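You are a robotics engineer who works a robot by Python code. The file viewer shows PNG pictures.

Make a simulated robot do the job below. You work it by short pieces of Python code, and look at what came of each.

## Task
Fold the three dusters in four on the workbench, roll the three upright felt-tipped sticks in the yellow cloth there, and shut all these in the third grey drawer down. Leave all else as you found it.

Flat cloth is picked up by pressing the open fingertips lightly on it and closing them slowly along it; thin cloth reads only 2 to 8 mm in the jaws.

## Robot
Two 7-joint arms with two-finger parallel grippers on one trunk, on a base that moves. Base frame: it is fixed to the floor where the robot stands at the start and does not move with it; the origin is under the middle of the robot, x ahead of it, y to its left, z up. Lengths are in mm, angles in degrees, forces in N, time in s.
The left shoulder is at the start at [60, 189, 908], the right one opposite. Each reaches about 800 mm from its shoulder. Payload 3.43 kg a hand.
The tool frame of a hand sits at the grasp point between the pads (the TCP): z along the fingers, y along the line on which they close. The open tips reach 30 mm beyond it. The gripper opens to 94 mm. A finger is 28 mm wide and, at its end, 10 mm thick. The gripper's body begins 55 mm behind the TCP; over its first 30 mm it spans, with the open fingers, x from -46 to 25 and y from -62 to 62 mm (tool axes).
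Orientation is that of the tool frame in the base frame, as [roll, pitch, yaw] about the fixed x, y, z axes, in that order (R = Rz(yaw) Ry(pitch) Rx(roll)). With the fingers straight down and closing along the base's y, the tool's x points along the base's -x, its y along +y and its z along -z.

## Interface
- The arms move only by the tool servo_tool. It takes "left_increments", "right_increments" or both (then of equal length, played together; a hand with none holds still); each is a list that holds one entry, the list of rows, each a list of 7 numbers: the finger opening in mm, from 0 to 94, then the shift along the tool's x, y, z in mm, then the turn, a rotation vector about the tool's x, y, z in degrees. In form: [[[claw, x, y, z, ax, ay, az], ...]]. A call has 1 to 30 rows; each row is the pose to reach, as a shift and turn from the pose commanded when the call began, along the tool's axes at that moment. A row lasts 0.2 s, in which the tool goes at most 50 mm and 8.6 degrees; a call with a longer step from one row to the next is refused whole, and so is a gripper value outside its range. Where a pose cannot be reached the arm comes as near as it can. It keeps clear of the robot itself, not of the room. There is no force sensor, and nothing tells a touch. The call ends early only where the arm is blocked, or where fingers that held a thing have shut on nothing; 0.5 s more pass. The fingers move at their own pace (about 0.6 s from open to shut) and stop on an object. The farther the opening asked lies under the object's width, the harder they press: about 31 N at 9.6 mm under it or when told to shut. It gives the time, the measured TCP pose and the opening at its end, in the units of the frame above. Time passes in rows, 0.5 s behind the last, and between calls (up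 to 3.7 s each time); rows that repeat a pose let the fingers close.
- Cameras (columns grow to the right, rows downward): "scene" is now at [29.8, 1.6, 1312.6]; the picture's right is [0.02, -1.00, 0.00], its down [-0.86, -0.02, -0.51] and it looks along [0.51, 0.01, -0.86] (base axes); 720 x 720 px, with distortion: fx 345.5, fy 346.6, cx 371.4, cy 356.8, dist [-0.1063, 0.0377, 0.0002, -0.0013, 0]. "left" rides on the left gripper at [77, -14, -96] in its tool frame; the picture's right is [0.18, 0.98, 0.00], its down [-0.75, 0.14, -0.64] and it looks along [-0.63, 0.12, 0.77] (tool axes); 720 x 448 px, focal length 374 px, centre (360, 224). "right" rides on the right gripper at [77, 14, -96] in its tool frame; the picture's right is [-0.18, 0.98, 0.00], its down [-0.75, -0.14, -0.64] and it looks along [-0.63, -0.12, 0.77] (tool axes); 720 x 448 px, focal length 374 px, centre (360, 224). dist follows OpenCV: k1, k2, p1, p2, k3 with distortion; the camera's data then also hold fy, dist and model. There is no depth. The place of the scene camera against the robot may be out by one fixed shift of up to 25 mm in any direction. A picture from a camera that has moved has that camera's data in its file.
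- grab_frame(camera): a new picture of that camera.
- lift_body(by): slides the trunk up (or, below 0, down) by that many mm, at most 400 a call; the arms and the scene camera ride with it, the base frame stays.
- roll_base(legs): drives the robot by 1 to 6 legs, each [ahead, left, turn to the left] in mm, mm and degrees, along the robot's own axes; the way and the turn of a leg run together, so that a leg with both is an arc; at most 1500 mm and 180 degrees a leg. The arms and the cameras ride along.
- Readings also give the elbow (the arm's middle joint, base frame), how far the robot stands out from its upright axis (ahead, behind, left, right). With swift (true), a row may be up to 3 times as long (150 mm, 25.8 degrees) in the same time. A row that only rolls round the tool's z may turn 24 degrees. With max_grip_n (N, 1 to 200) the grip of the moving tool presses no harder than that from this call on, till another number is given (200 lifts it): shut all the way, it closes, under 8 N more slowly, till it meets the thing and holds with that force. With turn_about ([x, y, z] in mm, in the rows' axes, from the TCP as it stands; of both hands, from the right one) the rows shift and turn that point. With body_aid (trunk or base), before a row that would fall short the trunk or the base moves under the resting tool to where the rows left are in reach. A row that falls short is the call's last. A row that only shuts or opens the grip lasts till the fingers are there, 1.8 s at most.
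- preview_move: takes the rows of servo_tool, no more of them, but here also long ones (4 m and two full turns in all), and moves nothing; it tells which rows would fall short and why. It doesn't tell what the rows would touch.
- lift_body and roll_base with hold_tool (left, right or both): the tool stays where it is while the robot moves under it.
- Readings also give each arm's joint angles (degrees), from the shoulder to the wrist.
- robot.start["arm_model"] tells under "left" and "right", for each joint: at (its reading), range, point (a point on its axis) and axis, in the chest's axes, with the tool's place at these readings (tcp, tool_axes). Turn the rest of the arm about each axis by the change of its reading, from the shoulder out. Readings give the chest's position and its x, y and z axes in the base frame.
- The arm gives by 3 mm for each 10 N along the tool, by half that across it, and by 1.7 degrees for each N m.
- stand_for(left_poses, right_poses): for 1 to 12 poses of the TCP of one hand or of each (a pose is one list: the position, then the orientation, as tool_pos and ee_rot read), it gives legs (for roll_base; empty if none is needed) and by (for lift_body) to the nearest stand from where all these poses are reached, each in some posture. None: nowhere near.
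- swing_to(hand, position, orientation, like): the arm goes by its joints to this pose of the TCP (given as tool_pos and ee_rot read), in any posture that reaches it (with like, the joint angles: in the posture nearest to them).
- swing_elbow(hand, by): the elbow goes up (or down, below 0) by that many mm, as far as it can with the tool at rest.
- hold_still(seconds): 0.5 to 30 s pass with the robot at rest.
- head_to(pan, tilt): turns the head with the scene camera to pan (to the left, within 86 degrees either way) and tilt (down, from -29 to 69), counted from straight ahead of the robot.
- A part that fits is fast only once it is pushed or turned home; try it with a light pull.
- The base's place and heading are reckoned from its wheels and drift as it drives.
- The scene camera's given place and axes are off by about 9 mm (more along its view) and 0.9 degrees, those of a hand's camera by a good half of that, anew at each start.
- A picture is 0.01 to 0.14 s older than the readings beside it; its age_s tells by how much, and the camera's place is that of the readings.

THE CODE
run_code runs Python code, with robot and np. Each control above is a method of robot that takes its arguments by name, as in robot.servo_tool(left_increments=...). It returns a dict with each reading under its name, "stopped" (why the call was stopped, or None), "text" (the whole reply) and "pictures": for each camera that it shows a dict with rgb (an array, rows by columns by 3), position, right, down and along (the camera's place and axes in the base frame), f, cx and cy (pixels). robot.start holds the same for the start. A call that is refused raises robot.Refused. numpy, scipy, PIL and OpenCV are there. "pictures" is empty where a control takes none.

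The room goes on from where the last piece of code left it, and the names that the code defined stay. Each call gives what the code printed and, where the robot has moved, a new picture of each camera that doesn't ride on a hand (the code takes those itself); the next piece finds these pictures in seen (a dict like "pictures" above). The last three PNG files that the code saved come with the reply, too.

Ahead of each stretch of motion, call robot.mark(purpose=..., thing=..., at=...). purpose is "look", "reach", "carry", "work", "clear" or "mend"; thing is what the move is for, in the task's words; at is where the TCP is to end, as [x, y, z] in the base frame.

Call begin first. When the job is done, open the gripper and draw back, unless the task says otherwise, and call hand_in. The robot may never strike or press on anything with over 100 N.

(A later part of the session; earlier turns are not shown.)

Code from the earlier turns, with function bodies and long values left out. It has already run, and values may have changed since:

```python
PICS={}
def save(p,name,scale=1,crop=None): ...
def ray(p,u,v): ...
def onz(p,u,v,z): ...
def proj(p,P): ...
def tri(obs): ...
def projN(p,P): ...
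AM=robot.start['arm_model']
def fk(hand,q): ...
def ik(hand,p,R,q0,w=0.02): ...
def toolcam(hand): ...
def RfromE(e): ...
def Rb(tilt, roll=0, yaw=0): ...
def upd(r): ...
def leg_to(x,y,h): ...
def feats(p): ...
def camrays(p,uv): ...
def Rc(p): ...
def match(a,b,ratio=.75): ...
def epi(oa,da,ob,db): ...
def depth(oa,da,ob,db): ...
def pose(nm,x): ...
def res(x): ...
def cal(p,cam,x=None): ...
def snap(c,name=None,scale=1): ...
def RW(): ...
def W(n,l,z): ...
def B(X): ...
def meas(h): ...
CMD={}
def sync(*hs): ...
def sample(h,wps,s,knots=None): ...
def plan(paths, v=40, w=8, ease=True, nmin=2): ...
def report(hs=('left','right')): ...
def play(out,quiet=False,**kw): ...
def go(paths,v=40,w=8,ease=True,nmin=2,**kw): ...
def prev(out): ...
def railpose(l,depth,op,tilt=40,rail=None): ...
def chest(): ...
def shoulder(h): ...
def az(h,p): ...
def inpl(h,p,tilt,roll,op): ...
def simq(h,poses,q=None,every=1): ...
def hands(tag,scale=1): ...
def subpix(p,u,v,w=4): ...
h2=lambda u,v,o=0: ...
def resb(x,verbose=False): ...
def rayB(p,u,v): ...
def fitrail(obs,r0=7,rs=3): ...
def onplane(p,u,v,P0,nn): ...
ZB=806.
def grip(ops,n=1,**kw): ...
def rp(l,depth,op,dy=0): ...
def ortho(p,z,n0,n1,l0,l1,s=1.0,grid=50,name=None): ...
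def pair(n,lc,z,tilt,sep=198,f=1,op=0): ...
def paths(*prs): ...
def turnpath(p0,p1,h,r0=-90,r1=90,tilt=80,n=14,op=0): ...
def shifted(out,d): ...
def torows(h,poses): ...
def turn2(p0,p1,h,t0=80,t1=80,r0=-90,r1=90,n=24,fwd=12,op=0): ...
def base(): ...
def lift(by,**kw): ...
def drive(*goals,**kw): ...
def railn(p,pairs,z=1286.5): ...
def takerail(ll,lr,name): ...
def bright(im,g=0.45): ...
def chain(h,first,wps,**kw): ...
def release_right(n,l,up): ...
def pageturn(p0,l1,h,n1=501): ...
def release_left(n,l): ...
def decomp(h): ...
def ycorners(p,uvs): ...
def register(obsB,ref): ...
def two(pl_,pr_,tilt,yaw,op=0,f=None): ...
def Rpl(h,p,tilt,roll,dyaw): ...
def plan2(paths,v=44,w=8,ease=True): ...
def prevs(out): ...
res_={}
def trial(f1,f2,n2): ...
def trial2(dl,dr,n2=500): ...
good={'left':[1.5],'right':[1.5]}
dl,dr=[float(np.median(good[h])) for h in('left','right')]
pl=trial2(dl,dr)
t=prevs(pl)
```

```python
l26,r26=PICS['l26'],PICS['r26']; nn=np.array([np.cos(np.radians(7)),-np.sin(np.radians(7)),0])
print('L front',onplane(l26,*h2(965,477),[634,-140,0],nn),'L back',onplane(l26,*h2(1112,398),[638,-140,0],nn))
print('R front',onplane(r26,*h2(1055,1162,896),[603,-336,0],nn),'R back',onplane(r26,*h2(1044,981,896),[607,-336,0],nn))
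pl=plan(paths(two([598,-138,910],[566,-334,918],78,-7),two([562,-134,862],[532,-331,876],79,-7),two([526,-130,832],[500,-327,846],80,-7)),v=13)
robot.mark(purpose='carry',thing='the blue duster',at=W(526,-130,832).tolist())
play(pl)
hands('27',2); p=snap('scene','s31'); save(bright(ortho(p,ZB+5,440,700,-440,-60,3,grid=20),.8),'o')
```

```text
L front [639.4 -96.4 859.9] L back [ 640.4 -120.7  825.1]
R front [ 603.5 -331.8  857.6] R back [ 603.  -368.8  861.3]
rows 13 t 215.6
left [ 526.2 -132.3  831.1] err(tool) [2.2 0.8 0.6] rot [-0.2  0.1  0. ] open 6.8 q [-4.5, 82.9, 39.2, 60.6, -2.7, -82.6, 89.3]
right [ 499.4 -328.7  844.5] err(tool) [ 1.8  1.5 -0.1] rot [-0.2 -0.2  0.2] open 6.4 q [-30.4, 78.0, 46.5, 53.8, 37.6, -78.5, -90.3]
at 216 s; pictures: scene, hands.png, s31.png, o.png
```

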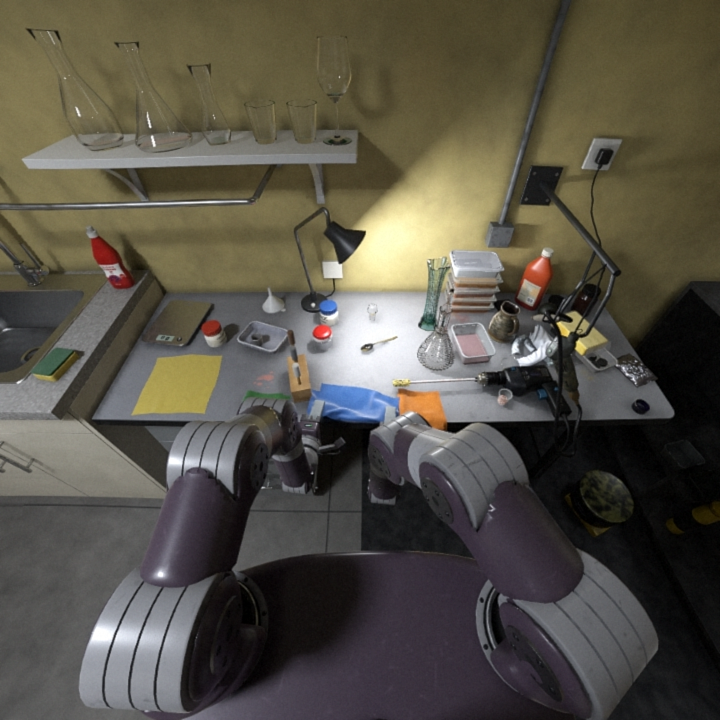

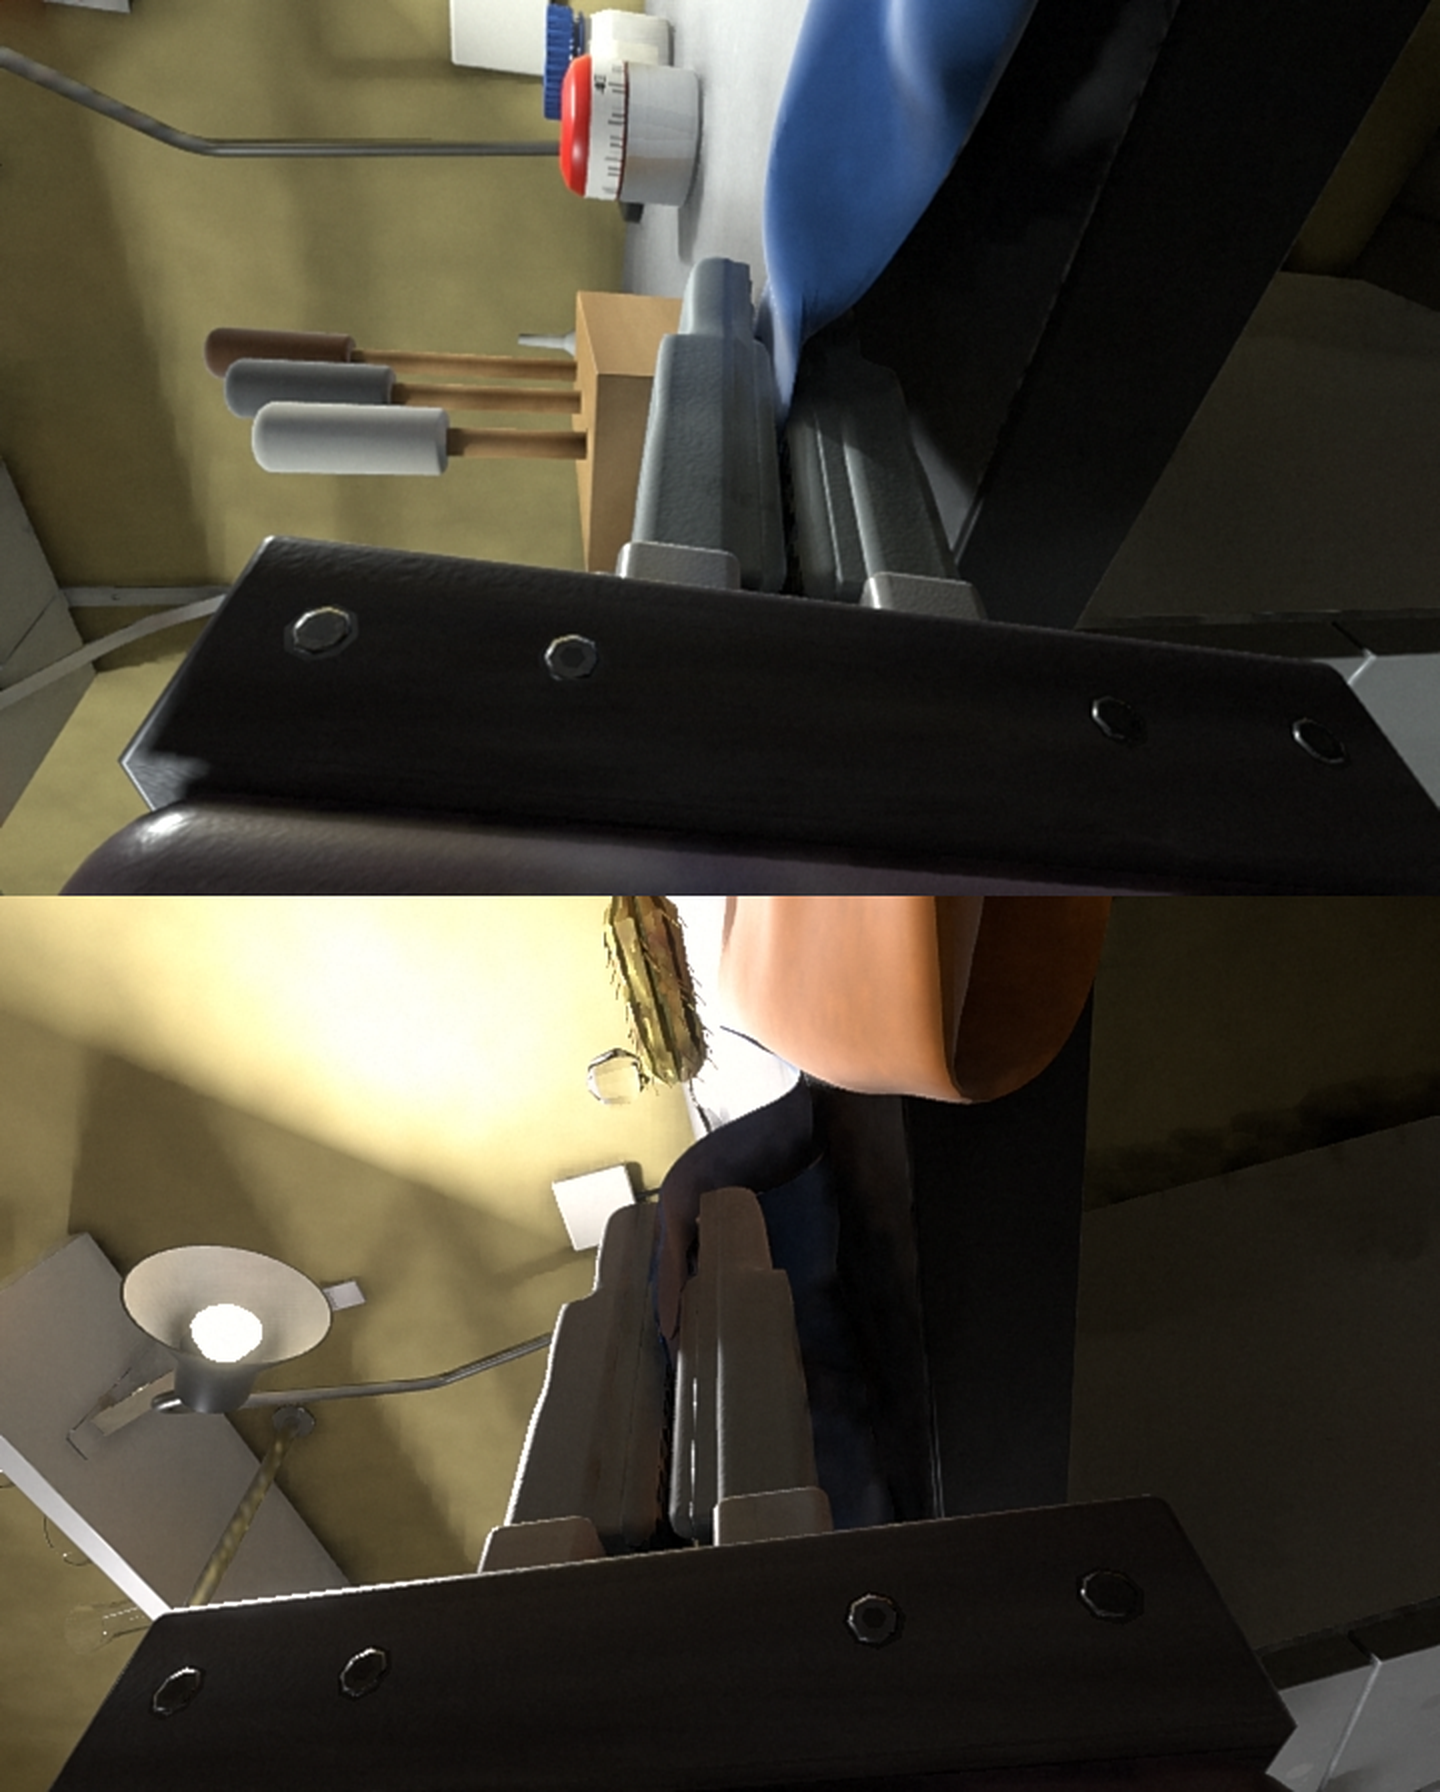

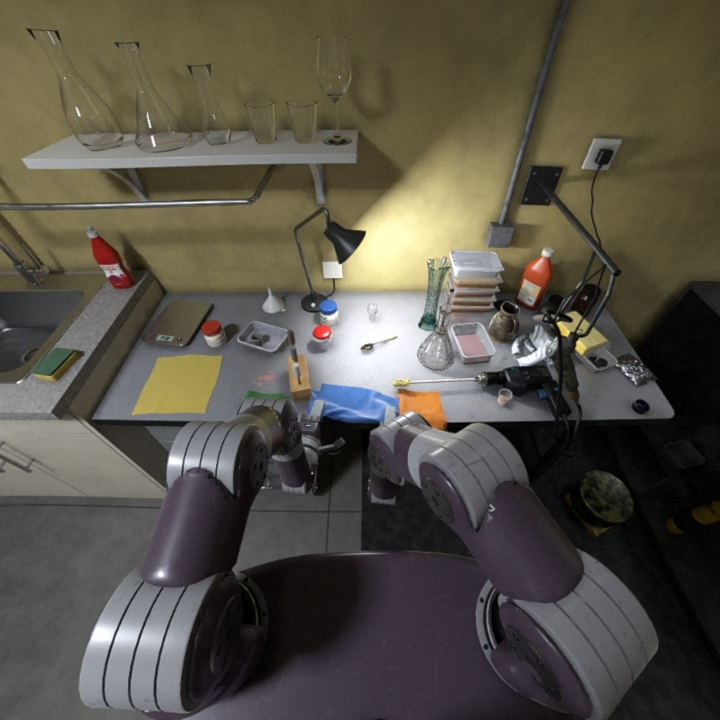

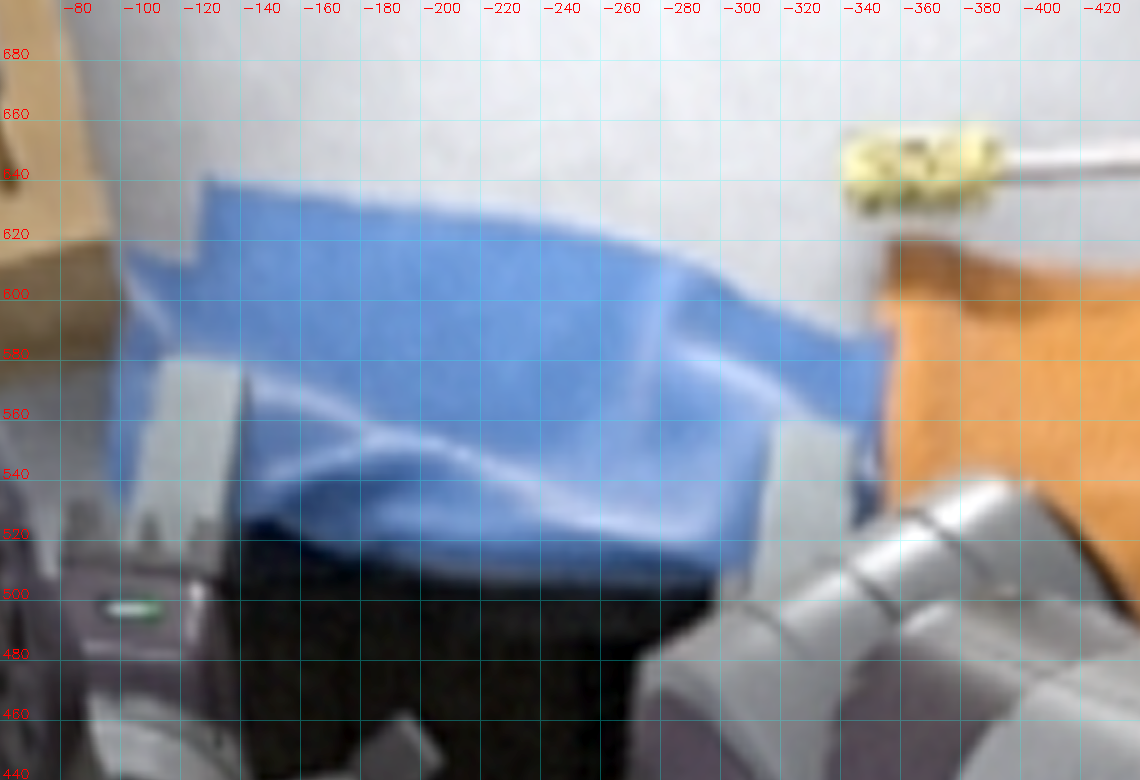

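```python
import inspect
report()
p=snap('scene','s32')
hands('28')
```

```text
left [ 526.2 -132.3  831.1] err(tool) [2.2 0.8 0.6] rot [-0.2  0.1  0. ] open 6.8 q [-4.5, 82.9, 39.2, 60.6, -2.7, -82.6, 89.3]
right [ 499.4 -328.7  844.5] err(tool) [ 1.8  1.5 -0.1] rot [-0.2 -0.2  0.2] open 6.4 q [-30.4, 78.0, 46.5, 53.8, 37.6, -78.5, -90.3]
at 216 s; pictures: s32.png, hands.png
```

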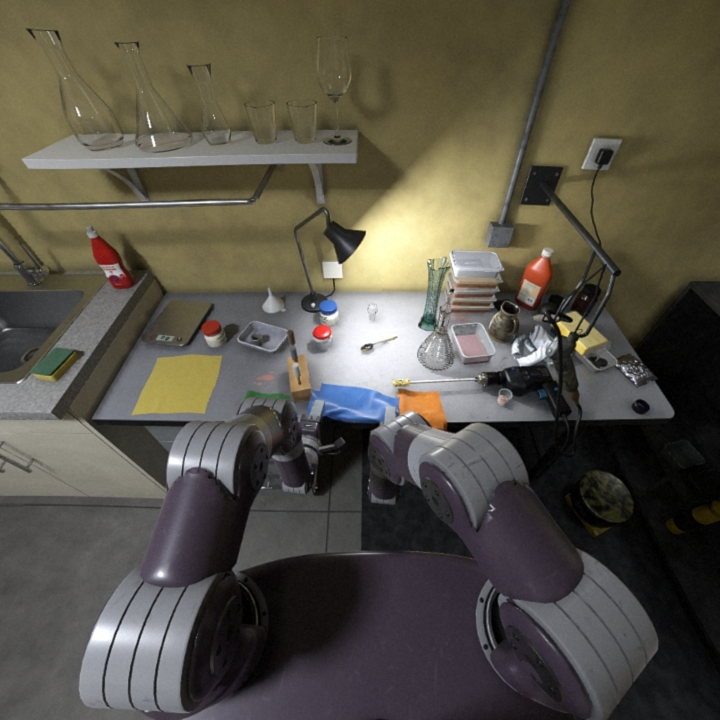

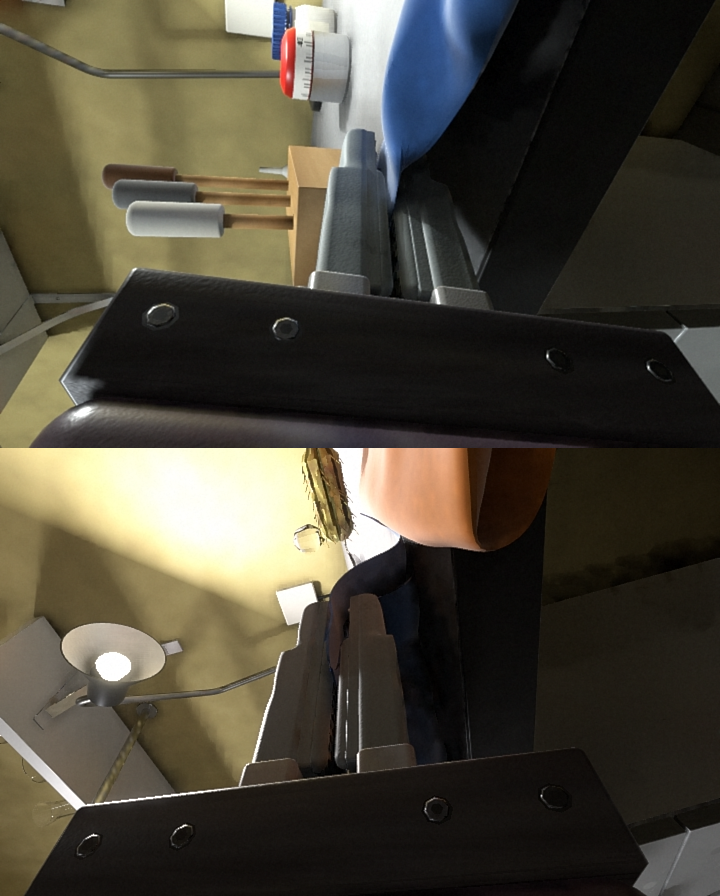

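```python
p=PICS['s32']
save(p,'c',5,(230,320,470,480))
ortho(p,810,430,760,-520,120,s=2,name='o')
```

```text
at 216 s; pictures: c.png, o.png
```

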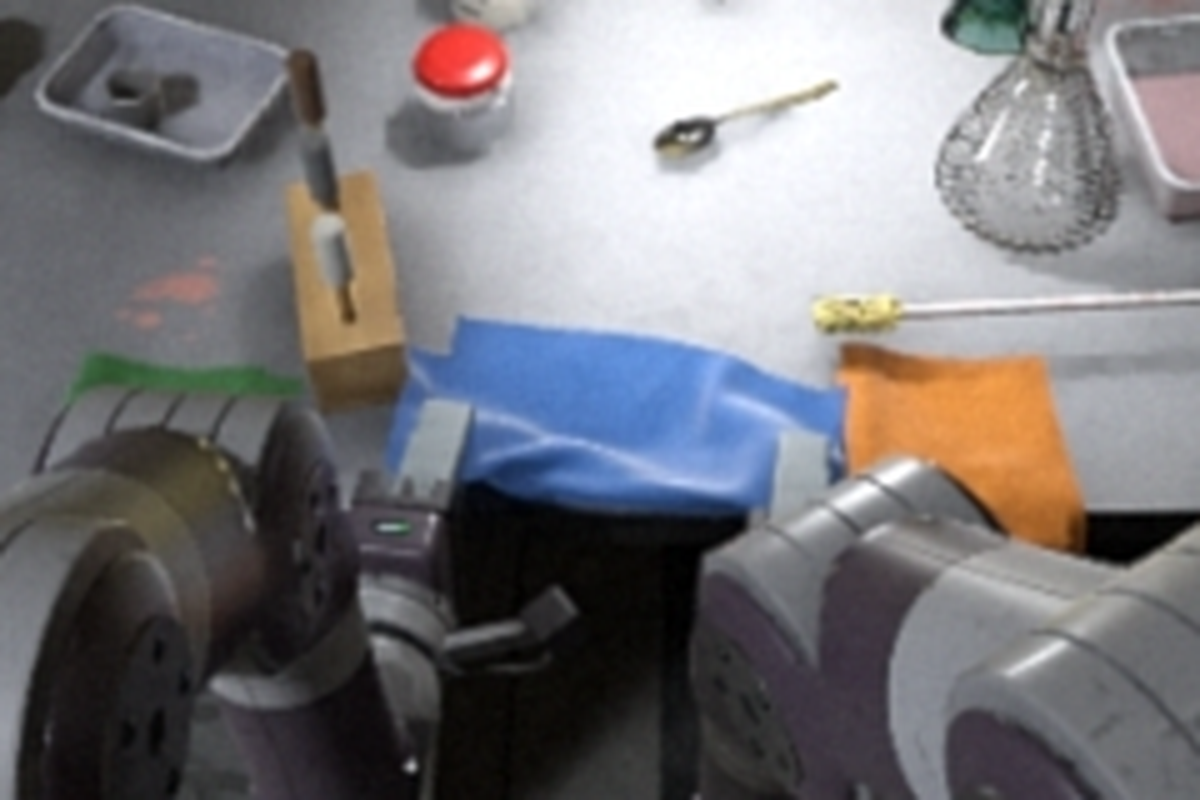

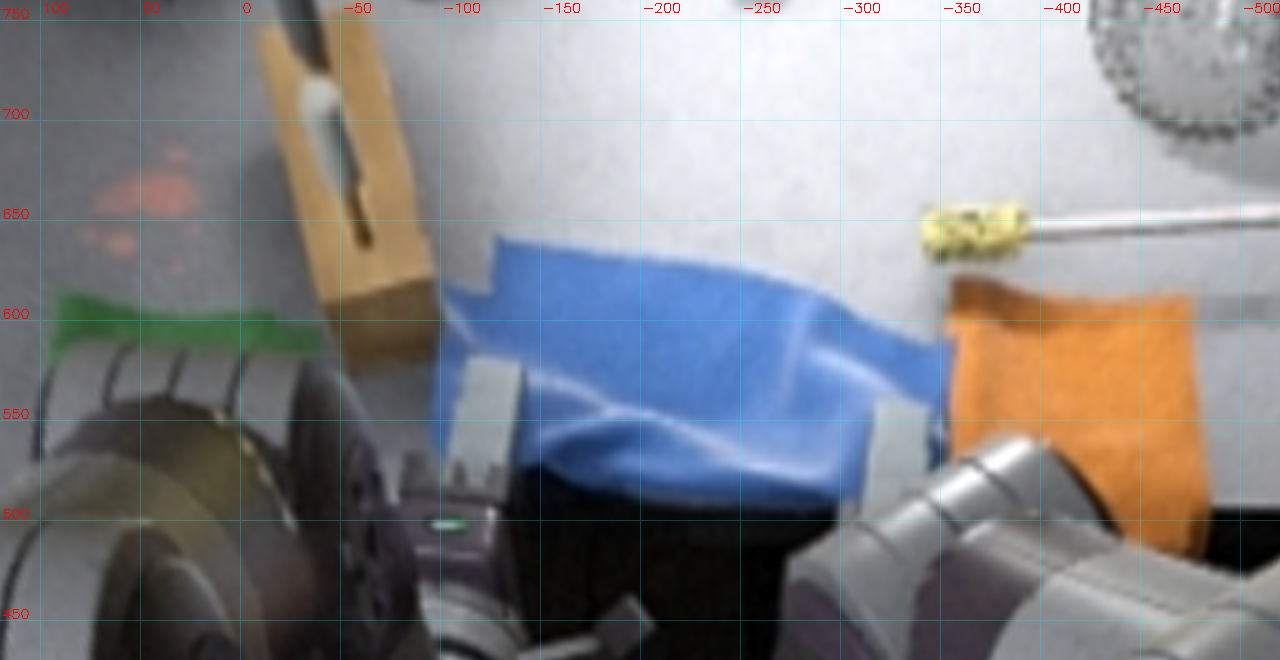

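```python
print(AM['right']['range'], AM['left']['range'])
print(CMD['left'][0],CMD['right'][0])
def tipat(n,l,z,R,op,side=1):
    # TCP so that the inner tip edge of the upper finger is at (n,l,z)
    u=R[:,1]*np.sign(R[2,1])*side
    return np.array([n,l,z])-30*R[:,2]-u*op/2
o1=plan({'left':[([498,-143,831],Rb(80,-90,0),0)],'right':[([494,-341,838],Rb(80,-90,0),0)]},v=10)
print(len(o1['left']),prevs(o1))
R60=Rb(60,-90,0)
pA=tipat(546,-160,838,R60,94); print(pA)
keep={h:list(CMD[h]) for h in CMD}
a=np.array([498,-143,831.]);R=Rb(80,-90)
ol=chain('left',o1['left']+[(a,R,18)]*2,[([498,-96,831],R,18)],v=16,ease=False)
ol2=chain('left',ol,[([478,-94,838],Rb(72,-90),45),([486,-110,822],Rb(62,-90),94),(pA,R60,94)],v=20)
print(prevs({'left':ol2}))
for p,R,o in ol2[len(ol):]:
    u=R[:,1]*np.sign(R[2,1]); print(np.round(p+30*R[:,2]+u*o/2),np.round(p+30*R[:,2]-u*(o/2)),np.round(p+30*R[:,2]-u*(o/2+10)),round(o))
# right page turn reach
print(prevs({'right':[(np.array([494,-341,838.]),Rb(80,-90),0),(np.array([500,-240,900.]),Rb(80,-180),0),(np.array([494,-150,838.]),Rb(79,-270),0)]}))
```

```text
[[-129.0, 129.0], [-18.0, 155.0], [-26.0, 95.0], [2.0, 147.0], [-164.0, 164.0], [-115.0, 55.0], [-172.0, 172.0]] [[-129.0, 129.0], [-18.0, 155.0], [-26.0, 95.0], [2.0, 147.0], [-164.0, 164.0], [-115.0, 55.0], [-172.0, 172.0]]
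[ 526. -130.  832.] [ 500. -327.  846.]
6 every row is in reach
[ 496.5 -160.   812.3]
every row is in reach
[520. -95. 842.] [514. -95. 815.] [512. -95. 806.] 27
[514. -94. 850.] [499. -94. 807.] [496. -94. 797.] 46
[ 529. -105.  850.] [ 493. -105.  776.] [ 489. -105.  767.] 82
[ 538. -120.  846.] [ 493. -120.  763.] [ 488. -120.  754.] 94
[ 542. -136.  841.] [ 496. -136.  759.] [ 491. -136.  750.] 94
[ 545. -152.  838.] [ 498. -152.  757.] [ 493. -152.  748.] 94
[ 546. -160.  838.] [ 499. -160.  757.] [ 494. -160.  748.] 94
right hand would fall short: row 2, 3 (row 2: joint 7 at its end (1 is at the shoulder); short by 9.0 mm and 7.0 degrees; the last pose is in reach with the trunk moved by -400.0 mm; with body_aid the robot looks for a place from which the rows are in reach)
at 216 s; pictures: scene
```

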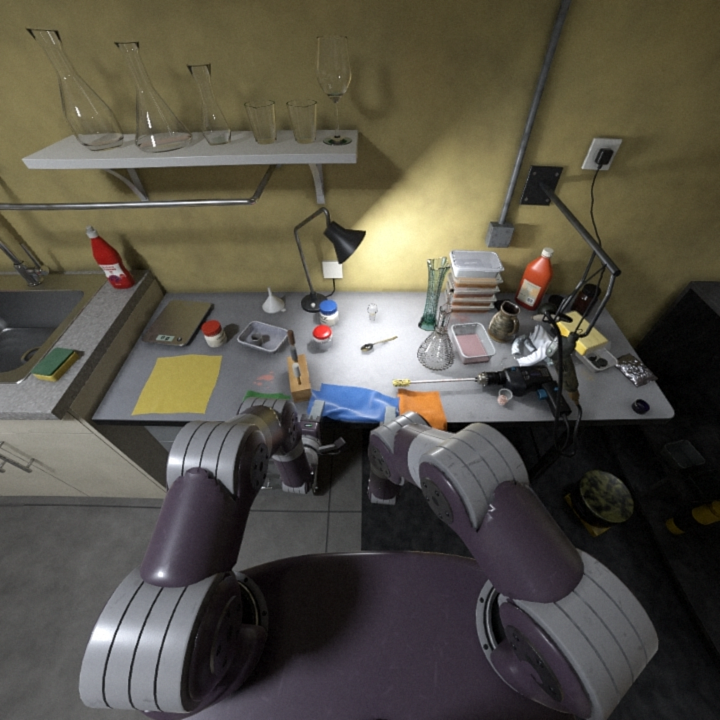

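```python
robot.mark(purpose='work',thing='blue duster',at=W(491,-141,831).tolist())
go({'left':[([491,-141,831],Rb(80,-90,0),0)],'right':[([494,-339,838],Rb(80,-90,0),0)]},v=11)
a=np.array([491,-141,831.]);R=Rb(80,-90)
pA=tipat(537,-154,836,R60,94)
ol=chain('left',[(a,R,18)]*2,[([491,-93,831],R,18)],v=16,ease=False)
ol=chain('left',ol,[([474,-91,838],Rb(72,-90),45),([481,-106,822],Rb(62,-90),94),(pA,R60,94)],v=20)
print(prevs({'left':ol}))
robot.mark(purpose='mend',thing='blue duster: even out its layers',at=W(*pA).tolist())
play({'left':ol})
p=snap('scene','s33'); hands('29')
ortho(p,810,430,760,-520,120,s=2,name='o')
```

```text
rows 6 t 217.3
left [ 491.1 -143.1  830.6] err(tool) [2.1 0.4 0.1] rot [-0.  -0.1  0.2] open 6.8 q [-12.9, 81.5, 43.1, 63.5, 12.6, -88.0, 91.1]
right [ 493.9 -341.2  835.8] err(tool) [2.2 2.2 0.3] rot [-0.2 -0.1 -0.1] open 6.4 q [-24.8, 78.6, 48.8, 54.5, 24.7, -81.7, -88.7]
every row is in reach
rows 12 t 221.0
left [ 486.8 -156.3  809.9] err(tool) [ 2.3  0.7 -0.4] rot [ 0.1 -0.1  0.1] open 94.0 q [-14.7, 72.7, 41.5, 72.1, 14.1, -66.3, 91.0]
at 221 s; pictures: scene, s33.png, hands.png, o.png
```

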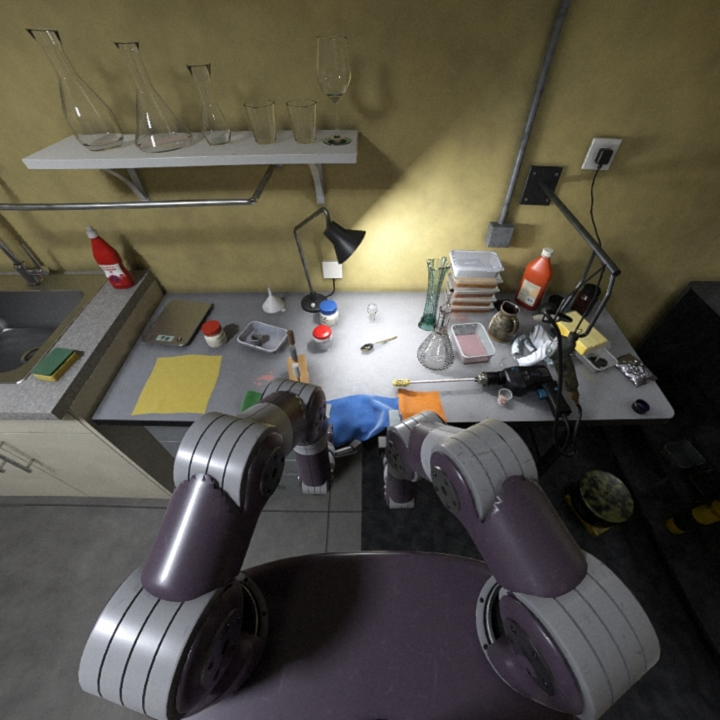

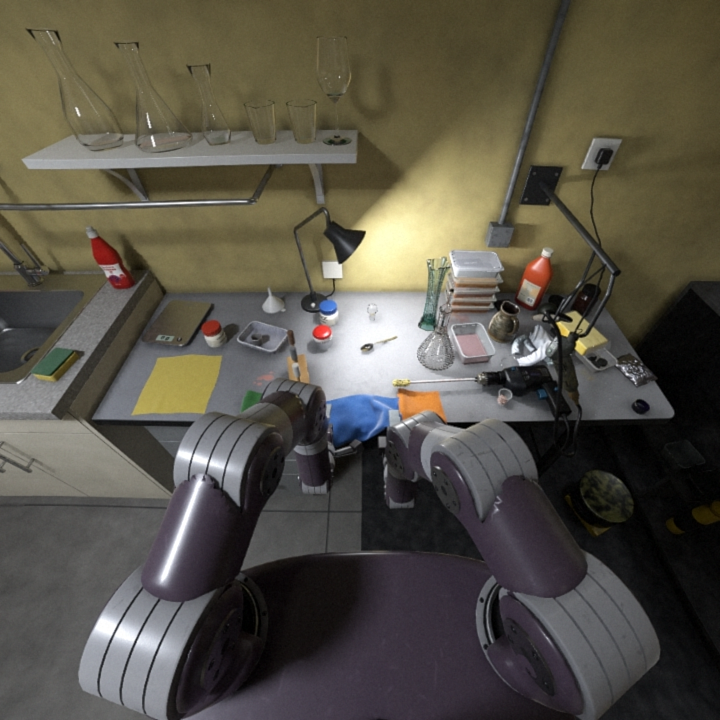

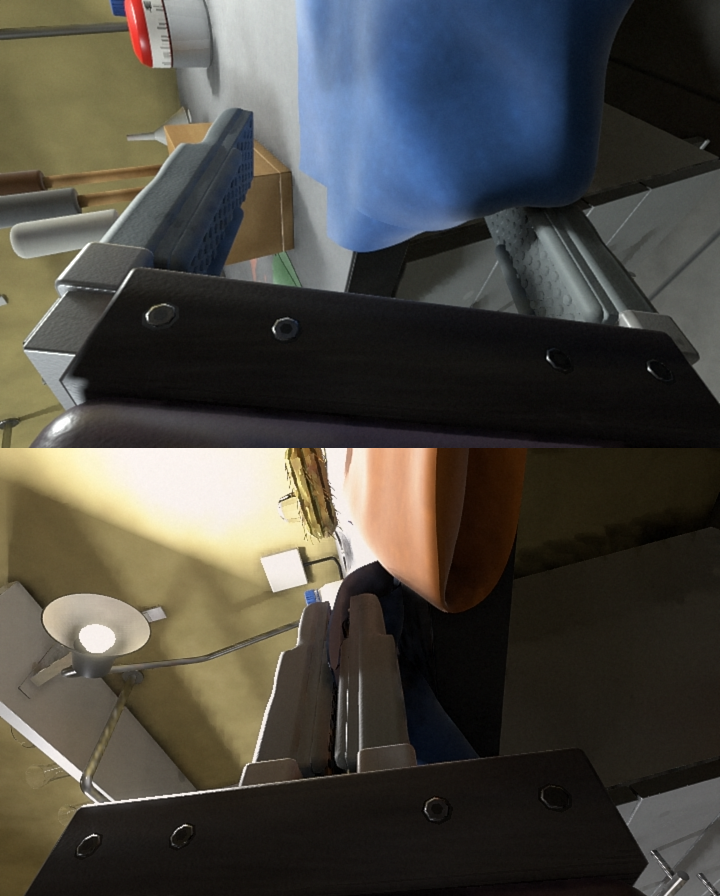

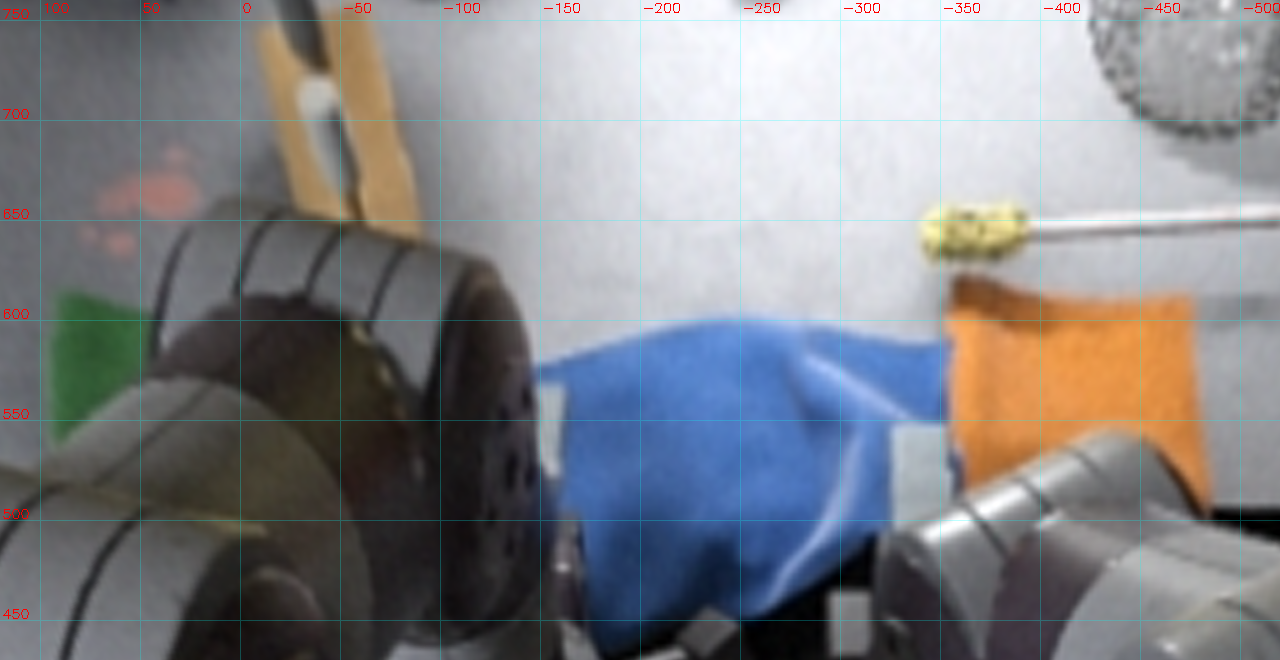

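```python
pl=PICS['l29']
save(bright(pl['rgb']) if False else pl['rgb'],'c',2.5,(220,0,700,330))
up=np.array([0,0,1.])
for nm,uv,z in [('top corner',(300,166),811),('bot corner',(329,235),809),('junction',(328,183),809),('far edge',(298,0),811),('bench edge',(350,253),806),('bench edge',(344,285),806),('block',(295,249),806),('block',(291,172),806)]:
    print(nm,np.round(onplane(pl,*uv,[0,0,z],up)))
for uv in [(590,195),(560,207),(480,215),(420,232),(380,250),(603,100),(632,0)]:
    print(uv,[np.round(onplane(pl,*uv,[0,l,0],np.array([0,1.,0]))) for l in (-125,-145,-170,-200)])
print(B(pl['position']))
save(PICS['s33'],'c2',6,(290,370,450,480))
```

```text
top corner [ 550. -133.  811.]
bot corner [ 517. -116.  809.]
junction [ 525. -140.  809.]
far edge [ 565. -199.  811.]
bench edge [ 503. -118.  806.]
bench edge [502. -98. 806.]
block [558. -68. 806.]
block [ 572. -114.  806.]
(590, 195) [array([ 493., -125.,  649.]), array([ 477., -145.,  692.]), array([ 457., -170.,  746.]), array([ 434., -200.,  811.])]
(560, 207) [array([ 490., -125.,  681.]), array([ 475., -145.,  718.]), array([ 456., -170.,  765.]), array([ 433., -200.,  820.])]
(480, 215) [array([ 499., -125.,  735.]), array([ 482., -145.,  762.]), array([ 461., -170.,  795.]), array([ 436., -200.,  835.])]
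(420, 232) [array([ 498., -125.,  774.]), array([ 482., -145.,  793.]), array([ 461., -170.,  817.]), array([ 435., -200.,  846.])]
(380, 250) [array([ 494., -125.,  798.]), array([ 478., -145.,  812.]), array([ 458., -170.,  831.]), array([ 434., -200.,  853.])]
(603, 100) [array([ 607., -125.,  455.]), array([ 570., -145.,  535.]), array([ 523., -170.,  635.]), array([ 466., -200.,  756.])]
(632, 0) [array([ 1562.,  -125., -1293.]), array([1342., -145., -879.]), array([1068., -170., -362.]), array([ 738., -200.,  258.])]
[ 410.3 -229.8  875. ]
at 221 s; pictures: c.png, c2.png
```

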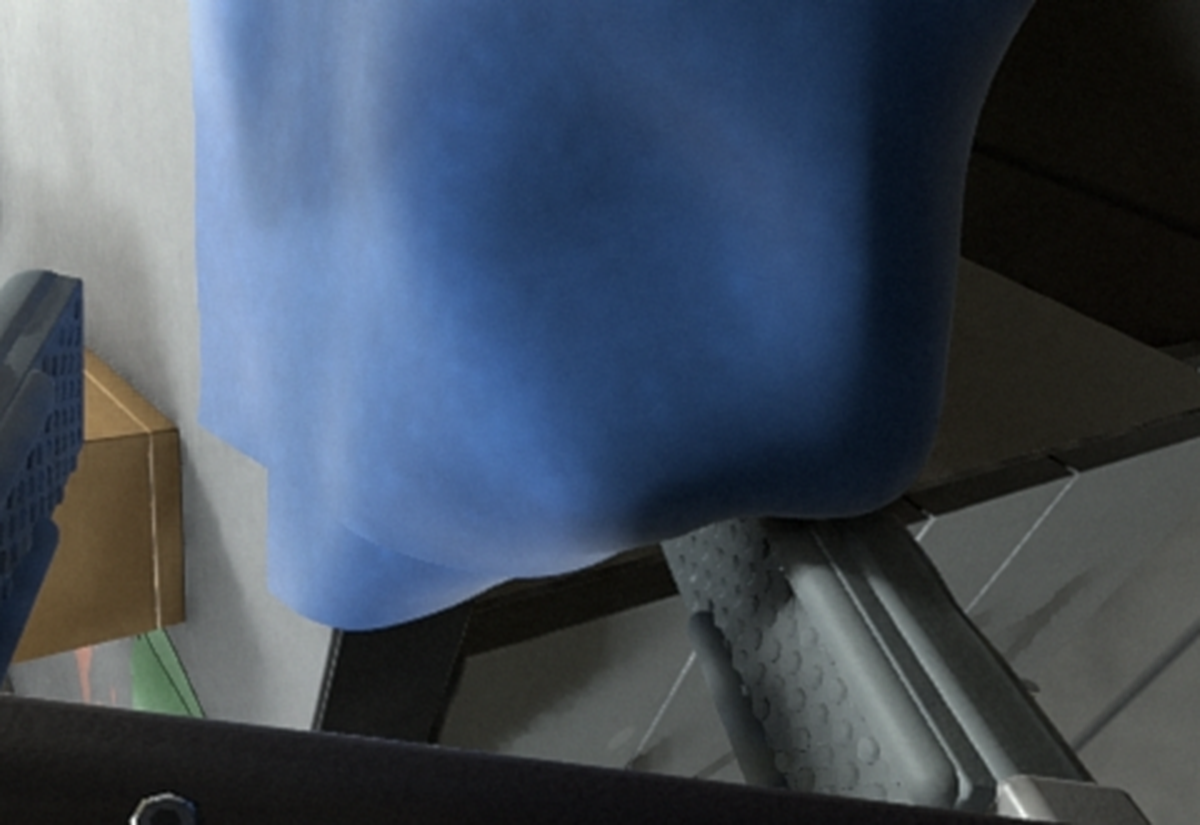

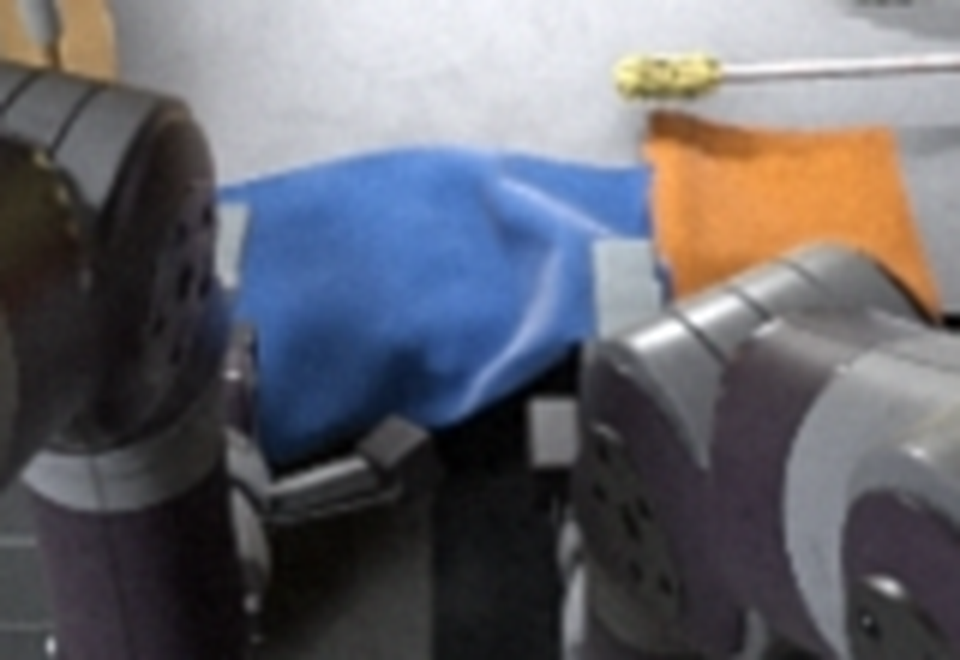

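```python
for k,p in PICS.items():
    print(k,np.round(B(p['position'])),np.round(RW().T@p['along'],2),end=' | ')
def gam(a,g=.5): return (255*(a/255.)**g).astype('u1')
save(np.vstack([gam(PICS['l28']['rgb']),gam(PICS['r29']['rgb'])]),'c',1.4)
```

```text
s0 [  25.   -3. 1294.] [ 0.5  0.2 -0.9] | s1 [  52. -103. 1338.] [ 0.7 -0.5 -0.6] | s2 [  80.    4. 1372.] [ 0.9  0.2 -0.4] | s3 [ -33.   93. 1349.] [ 0.1  0.8 -0.5] | s4 [ -91.   88. 1349.] [-0.2  0.8 -0.5] | l0 [322. 303. 640.] [ 0.5  0.3 -0.8] | r0 [ 329. -116.  643.] [ 0.6  0.1 -0.8] | s5 [  56.  -16. 1318.] [ 0.7  0.1 -0.7] | s6 [  56.  -16. 1715.] [ 0.7  0.1 -0.7] | l1 [ 326.  301. 1041.] [ 0.6  0.3 -0.8] | r1 [ 324. -112. 1043.] [ 0.6  0.1 -0.8] | s7 [ 168.  111. 1709.] [ 0.7 -0.  -0.8] | l2 [ 539.  280. 1042.] [ 0.6  0.1 -0.8] | r2 [ 382. -101. 1043.] [ 0.6 -0.1 -0.8] | l3 [ 721.  162. 1446.] [ 0.4  0.6 -0.7] | r3 [ 691.  -40. 1421.] [ 0.6  0.6 -0.5] | s8 [ 167.  111. 1709.] [ 0.7 -0.  -0.8] | l4 [ 777.  157. 1358.] [ 0.4  0.6 -0.7] | r4 [ 747.  -49. 1333.] [ 0.6  0.6 -0.5] | s9 [ 169.  111. 1709.] [ 0.7 -0.  -0.8] | l5 [ 776.  157. 1358.] [ 0.4  0.6 -0.7] | r5 [ 746.  -48. 1334.] [ 0.6  0.6 -0.5] | l6 [ 757.  157. 1379.] [ 0.4  0.6 -0.7] | r6 [ 728.  -49. 1354.] [ 0.6  0.6 -0.5] | l7 [ 729.  157. 1415.] [ 0.4  0.6 -0.7] | r7 [ 699.  -49. 1389.] [ 0.6  0.6 -0.5] | s10 [ 168.  111. 1709.] [ 0.7 -0.  -0.8] | l8 [513. 100. 975.] [ 0.7  0.6 -0.3] | r8 [ 505. -105.  938.] [ 0.8  0.6 -0.1] | s11 [ 167.  110. 1707.] [ 0.7 -0.  -0.8] | s12 [  26.   42. 1706.] [ 0.7 -0.  -0.8] | l9 [413. 101. 867.] [ 0.7  0.6 -0.2] | r9 [ 406. -105.  829.] [ 0.8  0.6 -0. ] | s13 [  25.   42. 1706.] [ 0.7 -0.  -0.8] | l10 [413. 101. 868.] [ 0.7  0.6 -0.2] | r10 [ 334. -291.  936.] [ 0.8  0.6 -0.1] | s14 [  25.   41. 1693.] [ 0.7 -0.  -0.8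] | l11 [405.  45. 843.] [ 0.8 -0.3  0.4] | r11 [ 334. -292.  936.] [ 0.8  0.6 -0.1] | s15 [  25.   40. 1693.] [ 0.7 -0.  -0.8] | l12 [402.  49. 843.] [ 0.8 -0.6 -0.1] | r12 [ 334. -292.  936.] [ 0.8  0.6 -0.1] | s16 [  25.   40. 1693.] [ 0.7 -0.  -0.8] | l13 [333. -36. 872.] [ 0.9 -0.1  0.3] | r13 [ 333. -292.  936.] [ 0.8  0.6 -0.1] | s17 [  24.   40. 1693.] [ 0.7 -0.  -0.8] | s18 [  25.   42. 1697.] [ 0.7 -0.  -0.8] | l14 [ 712.  441. 1441.] [ 0.4  0.6 -0.7] | r14 [ 681.  235. 1414.] [ 0.6  0.6 -0.5] | s19 [ 202.  406. 1635.] [ 0.7 -0.  -0.8] | l15 [ 731.  439. 1414.] [ 0.4  0.6 -0.7] | r15 [ 701.  233. 1389.] [ 0.6  0.6 -0.5] | l16 [ 539. -403. 1416.] [ 0.4  0.6 -0.7] | r16 [ 511. -609. 1390.] [ 0.6  0.6 -0.5] | s20 [  11. -440. 1638.] [ 0.7 -0.  -0.8] | l17 [ 468. -360.  962.] [ 0.7  0.6 -0.3] | r17 [ 460. -568.  925.] [ 0.8  0.6 -0. ] | s21 [  11. -439. 1637.] [ 0.7 -0.  -0.8] | l18 [ 408. -355.  865.] [ 0.7  0.6 -0.2] | r18 [ 401. -571.  827.] [ 0.8  0.6 -0. ] | s22 [  11. -439. 1637.] [ 0.7 -0.  -0.8] | l19 [ 408. -355.  865.] [ 0.7  0.6 -0.2] | r19 [ 329. -668. 1132.] [ 0.6  0.7 -0.4] | s23 [  10. -440. 1637.] [ 0.7 -0.  -0.8] | l20 [ 403. -392.  839.] [ 0.8 -0.6 -0. ] | r20 [ 330. -668. 1132.] [ 0.6  0.7 -0.4] | s24 [  10. -441. 1637.] [ 0.7 -0.  -0.8] | l21 [ 338. -487.  866.] [ 0.9 -0.1  0.3] | r21 [ 330. -668. 1132.] [ 0.6  0.7 -0.4] | s25 [  10. -440. 1642.] [ 0.7 -0.  -0.8] | l22 [ 706.  707. 1437.] [ 0.4  0.6 -0.7] | r22 [ 676.  507. 1410.] [ 0.6  0.6 -0.5] | s26 [ 192.  672. 1639.] [ 0.7 -0.  -0.8] | l23 [ 770.  712. 1350.] [ 0.4  0.6 -0.7] | r23 [ 751.  510. 1333.] [ 0.6  0.6 -0.5] | s27 [ 193.  669. 1639.] [ 0.7 -0.  -0.8] | l24 [ 729.  712. 1415.] [ 0.4  0.6 -0.7] | r24 [ 702.  511. 1391.] [ 0.6  0.6 -0.5] | s28 [ 192.  669. 1639.] [ 0.7 -0.  -0.8] |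 l25 [ 556. -235. 1417.] [ 0.4  0.6 -0.7] | r25 [ 529. -436. 1392.] [ 0.6  0.6 -0.5] | s29 [  18. -266. 1640.] [ 0.7 -0.  -0.8] | l26 [ 500. -199.  974.] [ 0.8  0.5 -0.3] | r26 [ 463. -403.  944.] [ 0.8  0.6 -0. ] | s30 [  19. -265. 1640.] [ 0.7 -0.  -0.8] | l27 [ 424. -193.  867.] [ 0.8  0.5 -0.2] | r27 [ 391. -397.  843.] [ 0.8  0.6 -0. ] | s31 [  18. -265. 1640.] [ 0.7 -0.  -0.8] | s32 [  18. -265. 1640.] [ 0.7 -0.  -0.8] | l28 [ 424. -193.  867.] [ 0.8  0.5 -0.2] | r28 [ 391. -397.  843.] [ 0.8  0.6 -0. ] | s33 [  18. -266. 1640.] [ 0.7 -0.  -0.8] | l29 [ 410. -230.  875.] [ 0.6  0.6 -0.5] | r29 [ 395. -422.  834.] [ 0.8  0.6 -0. ] |
at 221 s; pictures: c.png
```

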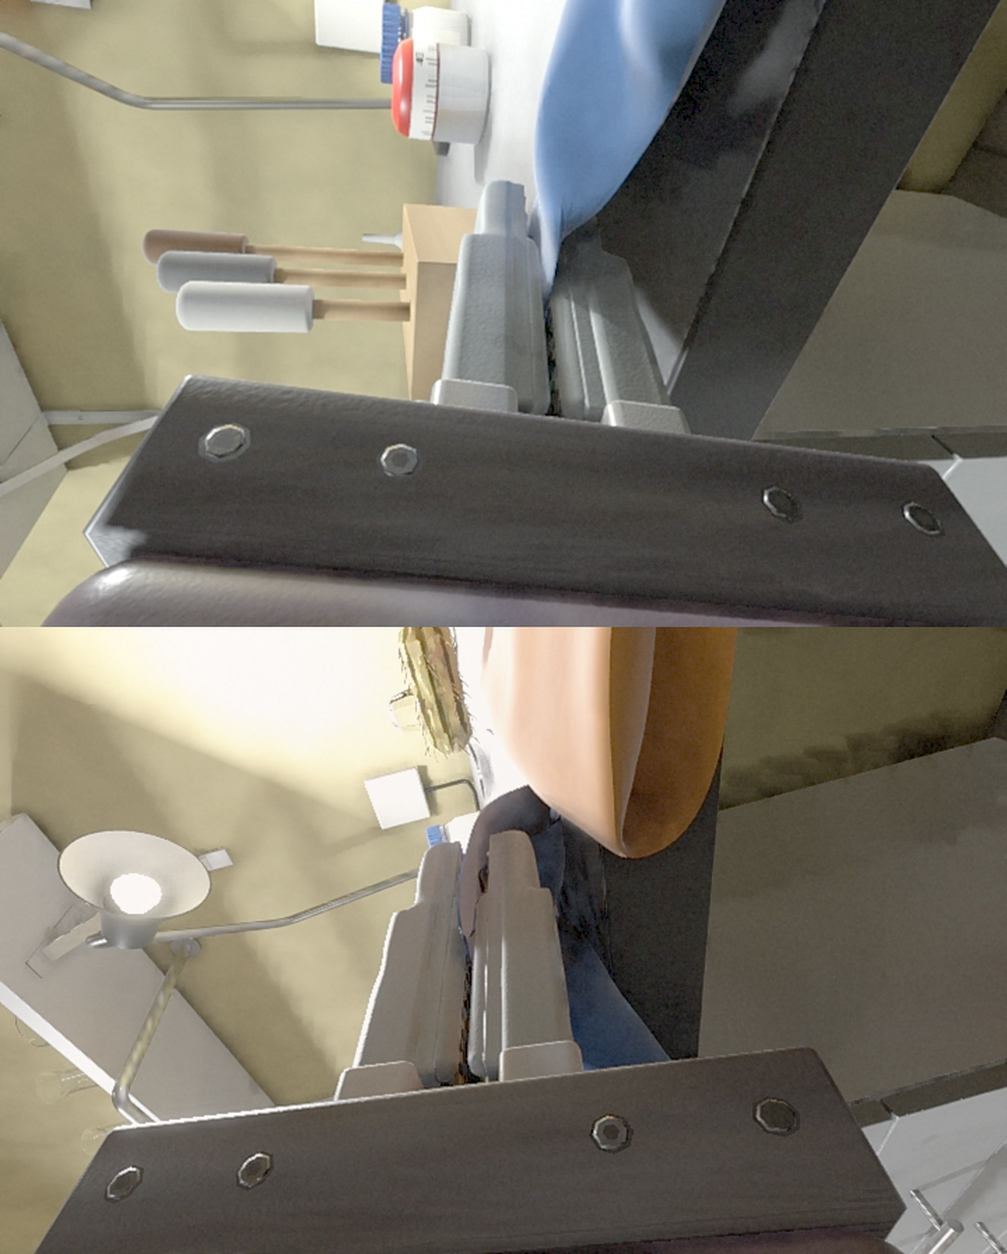

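```python
def padat(n,l,z,R,op=94):
    u=R[:,1]*np.sign(R[2,1])
    return np.array([n,l,z])-30*R[:,2]-u*op/2-12*R[:,0]
def padpos(h='left',op=94):
    p,R=meas(h); u=R[:,1]*np.sign(R[2,1]); return p+30*R[:,2]+u*op/2+12*R[:,0]
Rm=Rb(60,-78,0)
print(Rm[:,0], padpos())
wp=[(padat(516,-132,826,Rm),Rm,94),(padat(511,-127,812,Rm),Rm,94)]
o=plan({'left':wp},v=12); print(prevs(o))
robot.mark(purpose='mend',thing='blue duster: even out its layers',at=W(*wp[-1][0]).tolist())
play(o); print(padpos())
hands('30'); save(PICS['l30'],'c',2.5,(220,0,700,330))
```

```text
[-0.1 -1.  -0.2] [ 536.3 -168.3  835.7]
every row is in reach
rows 8 t 223.0
left [ 462.6 -106.8  788.6] err(tool) [ 1.5  0.7 -0.3] rot [-0.1  0.1 -0.2] open 94.0 q [-5.2, 75.8, 44.1, 71.5, 4.8, -71.4, 78.6]
[ 510.3 -128.2  811.3]
at 223 s; pictures: scene, hands.png, c.png
```

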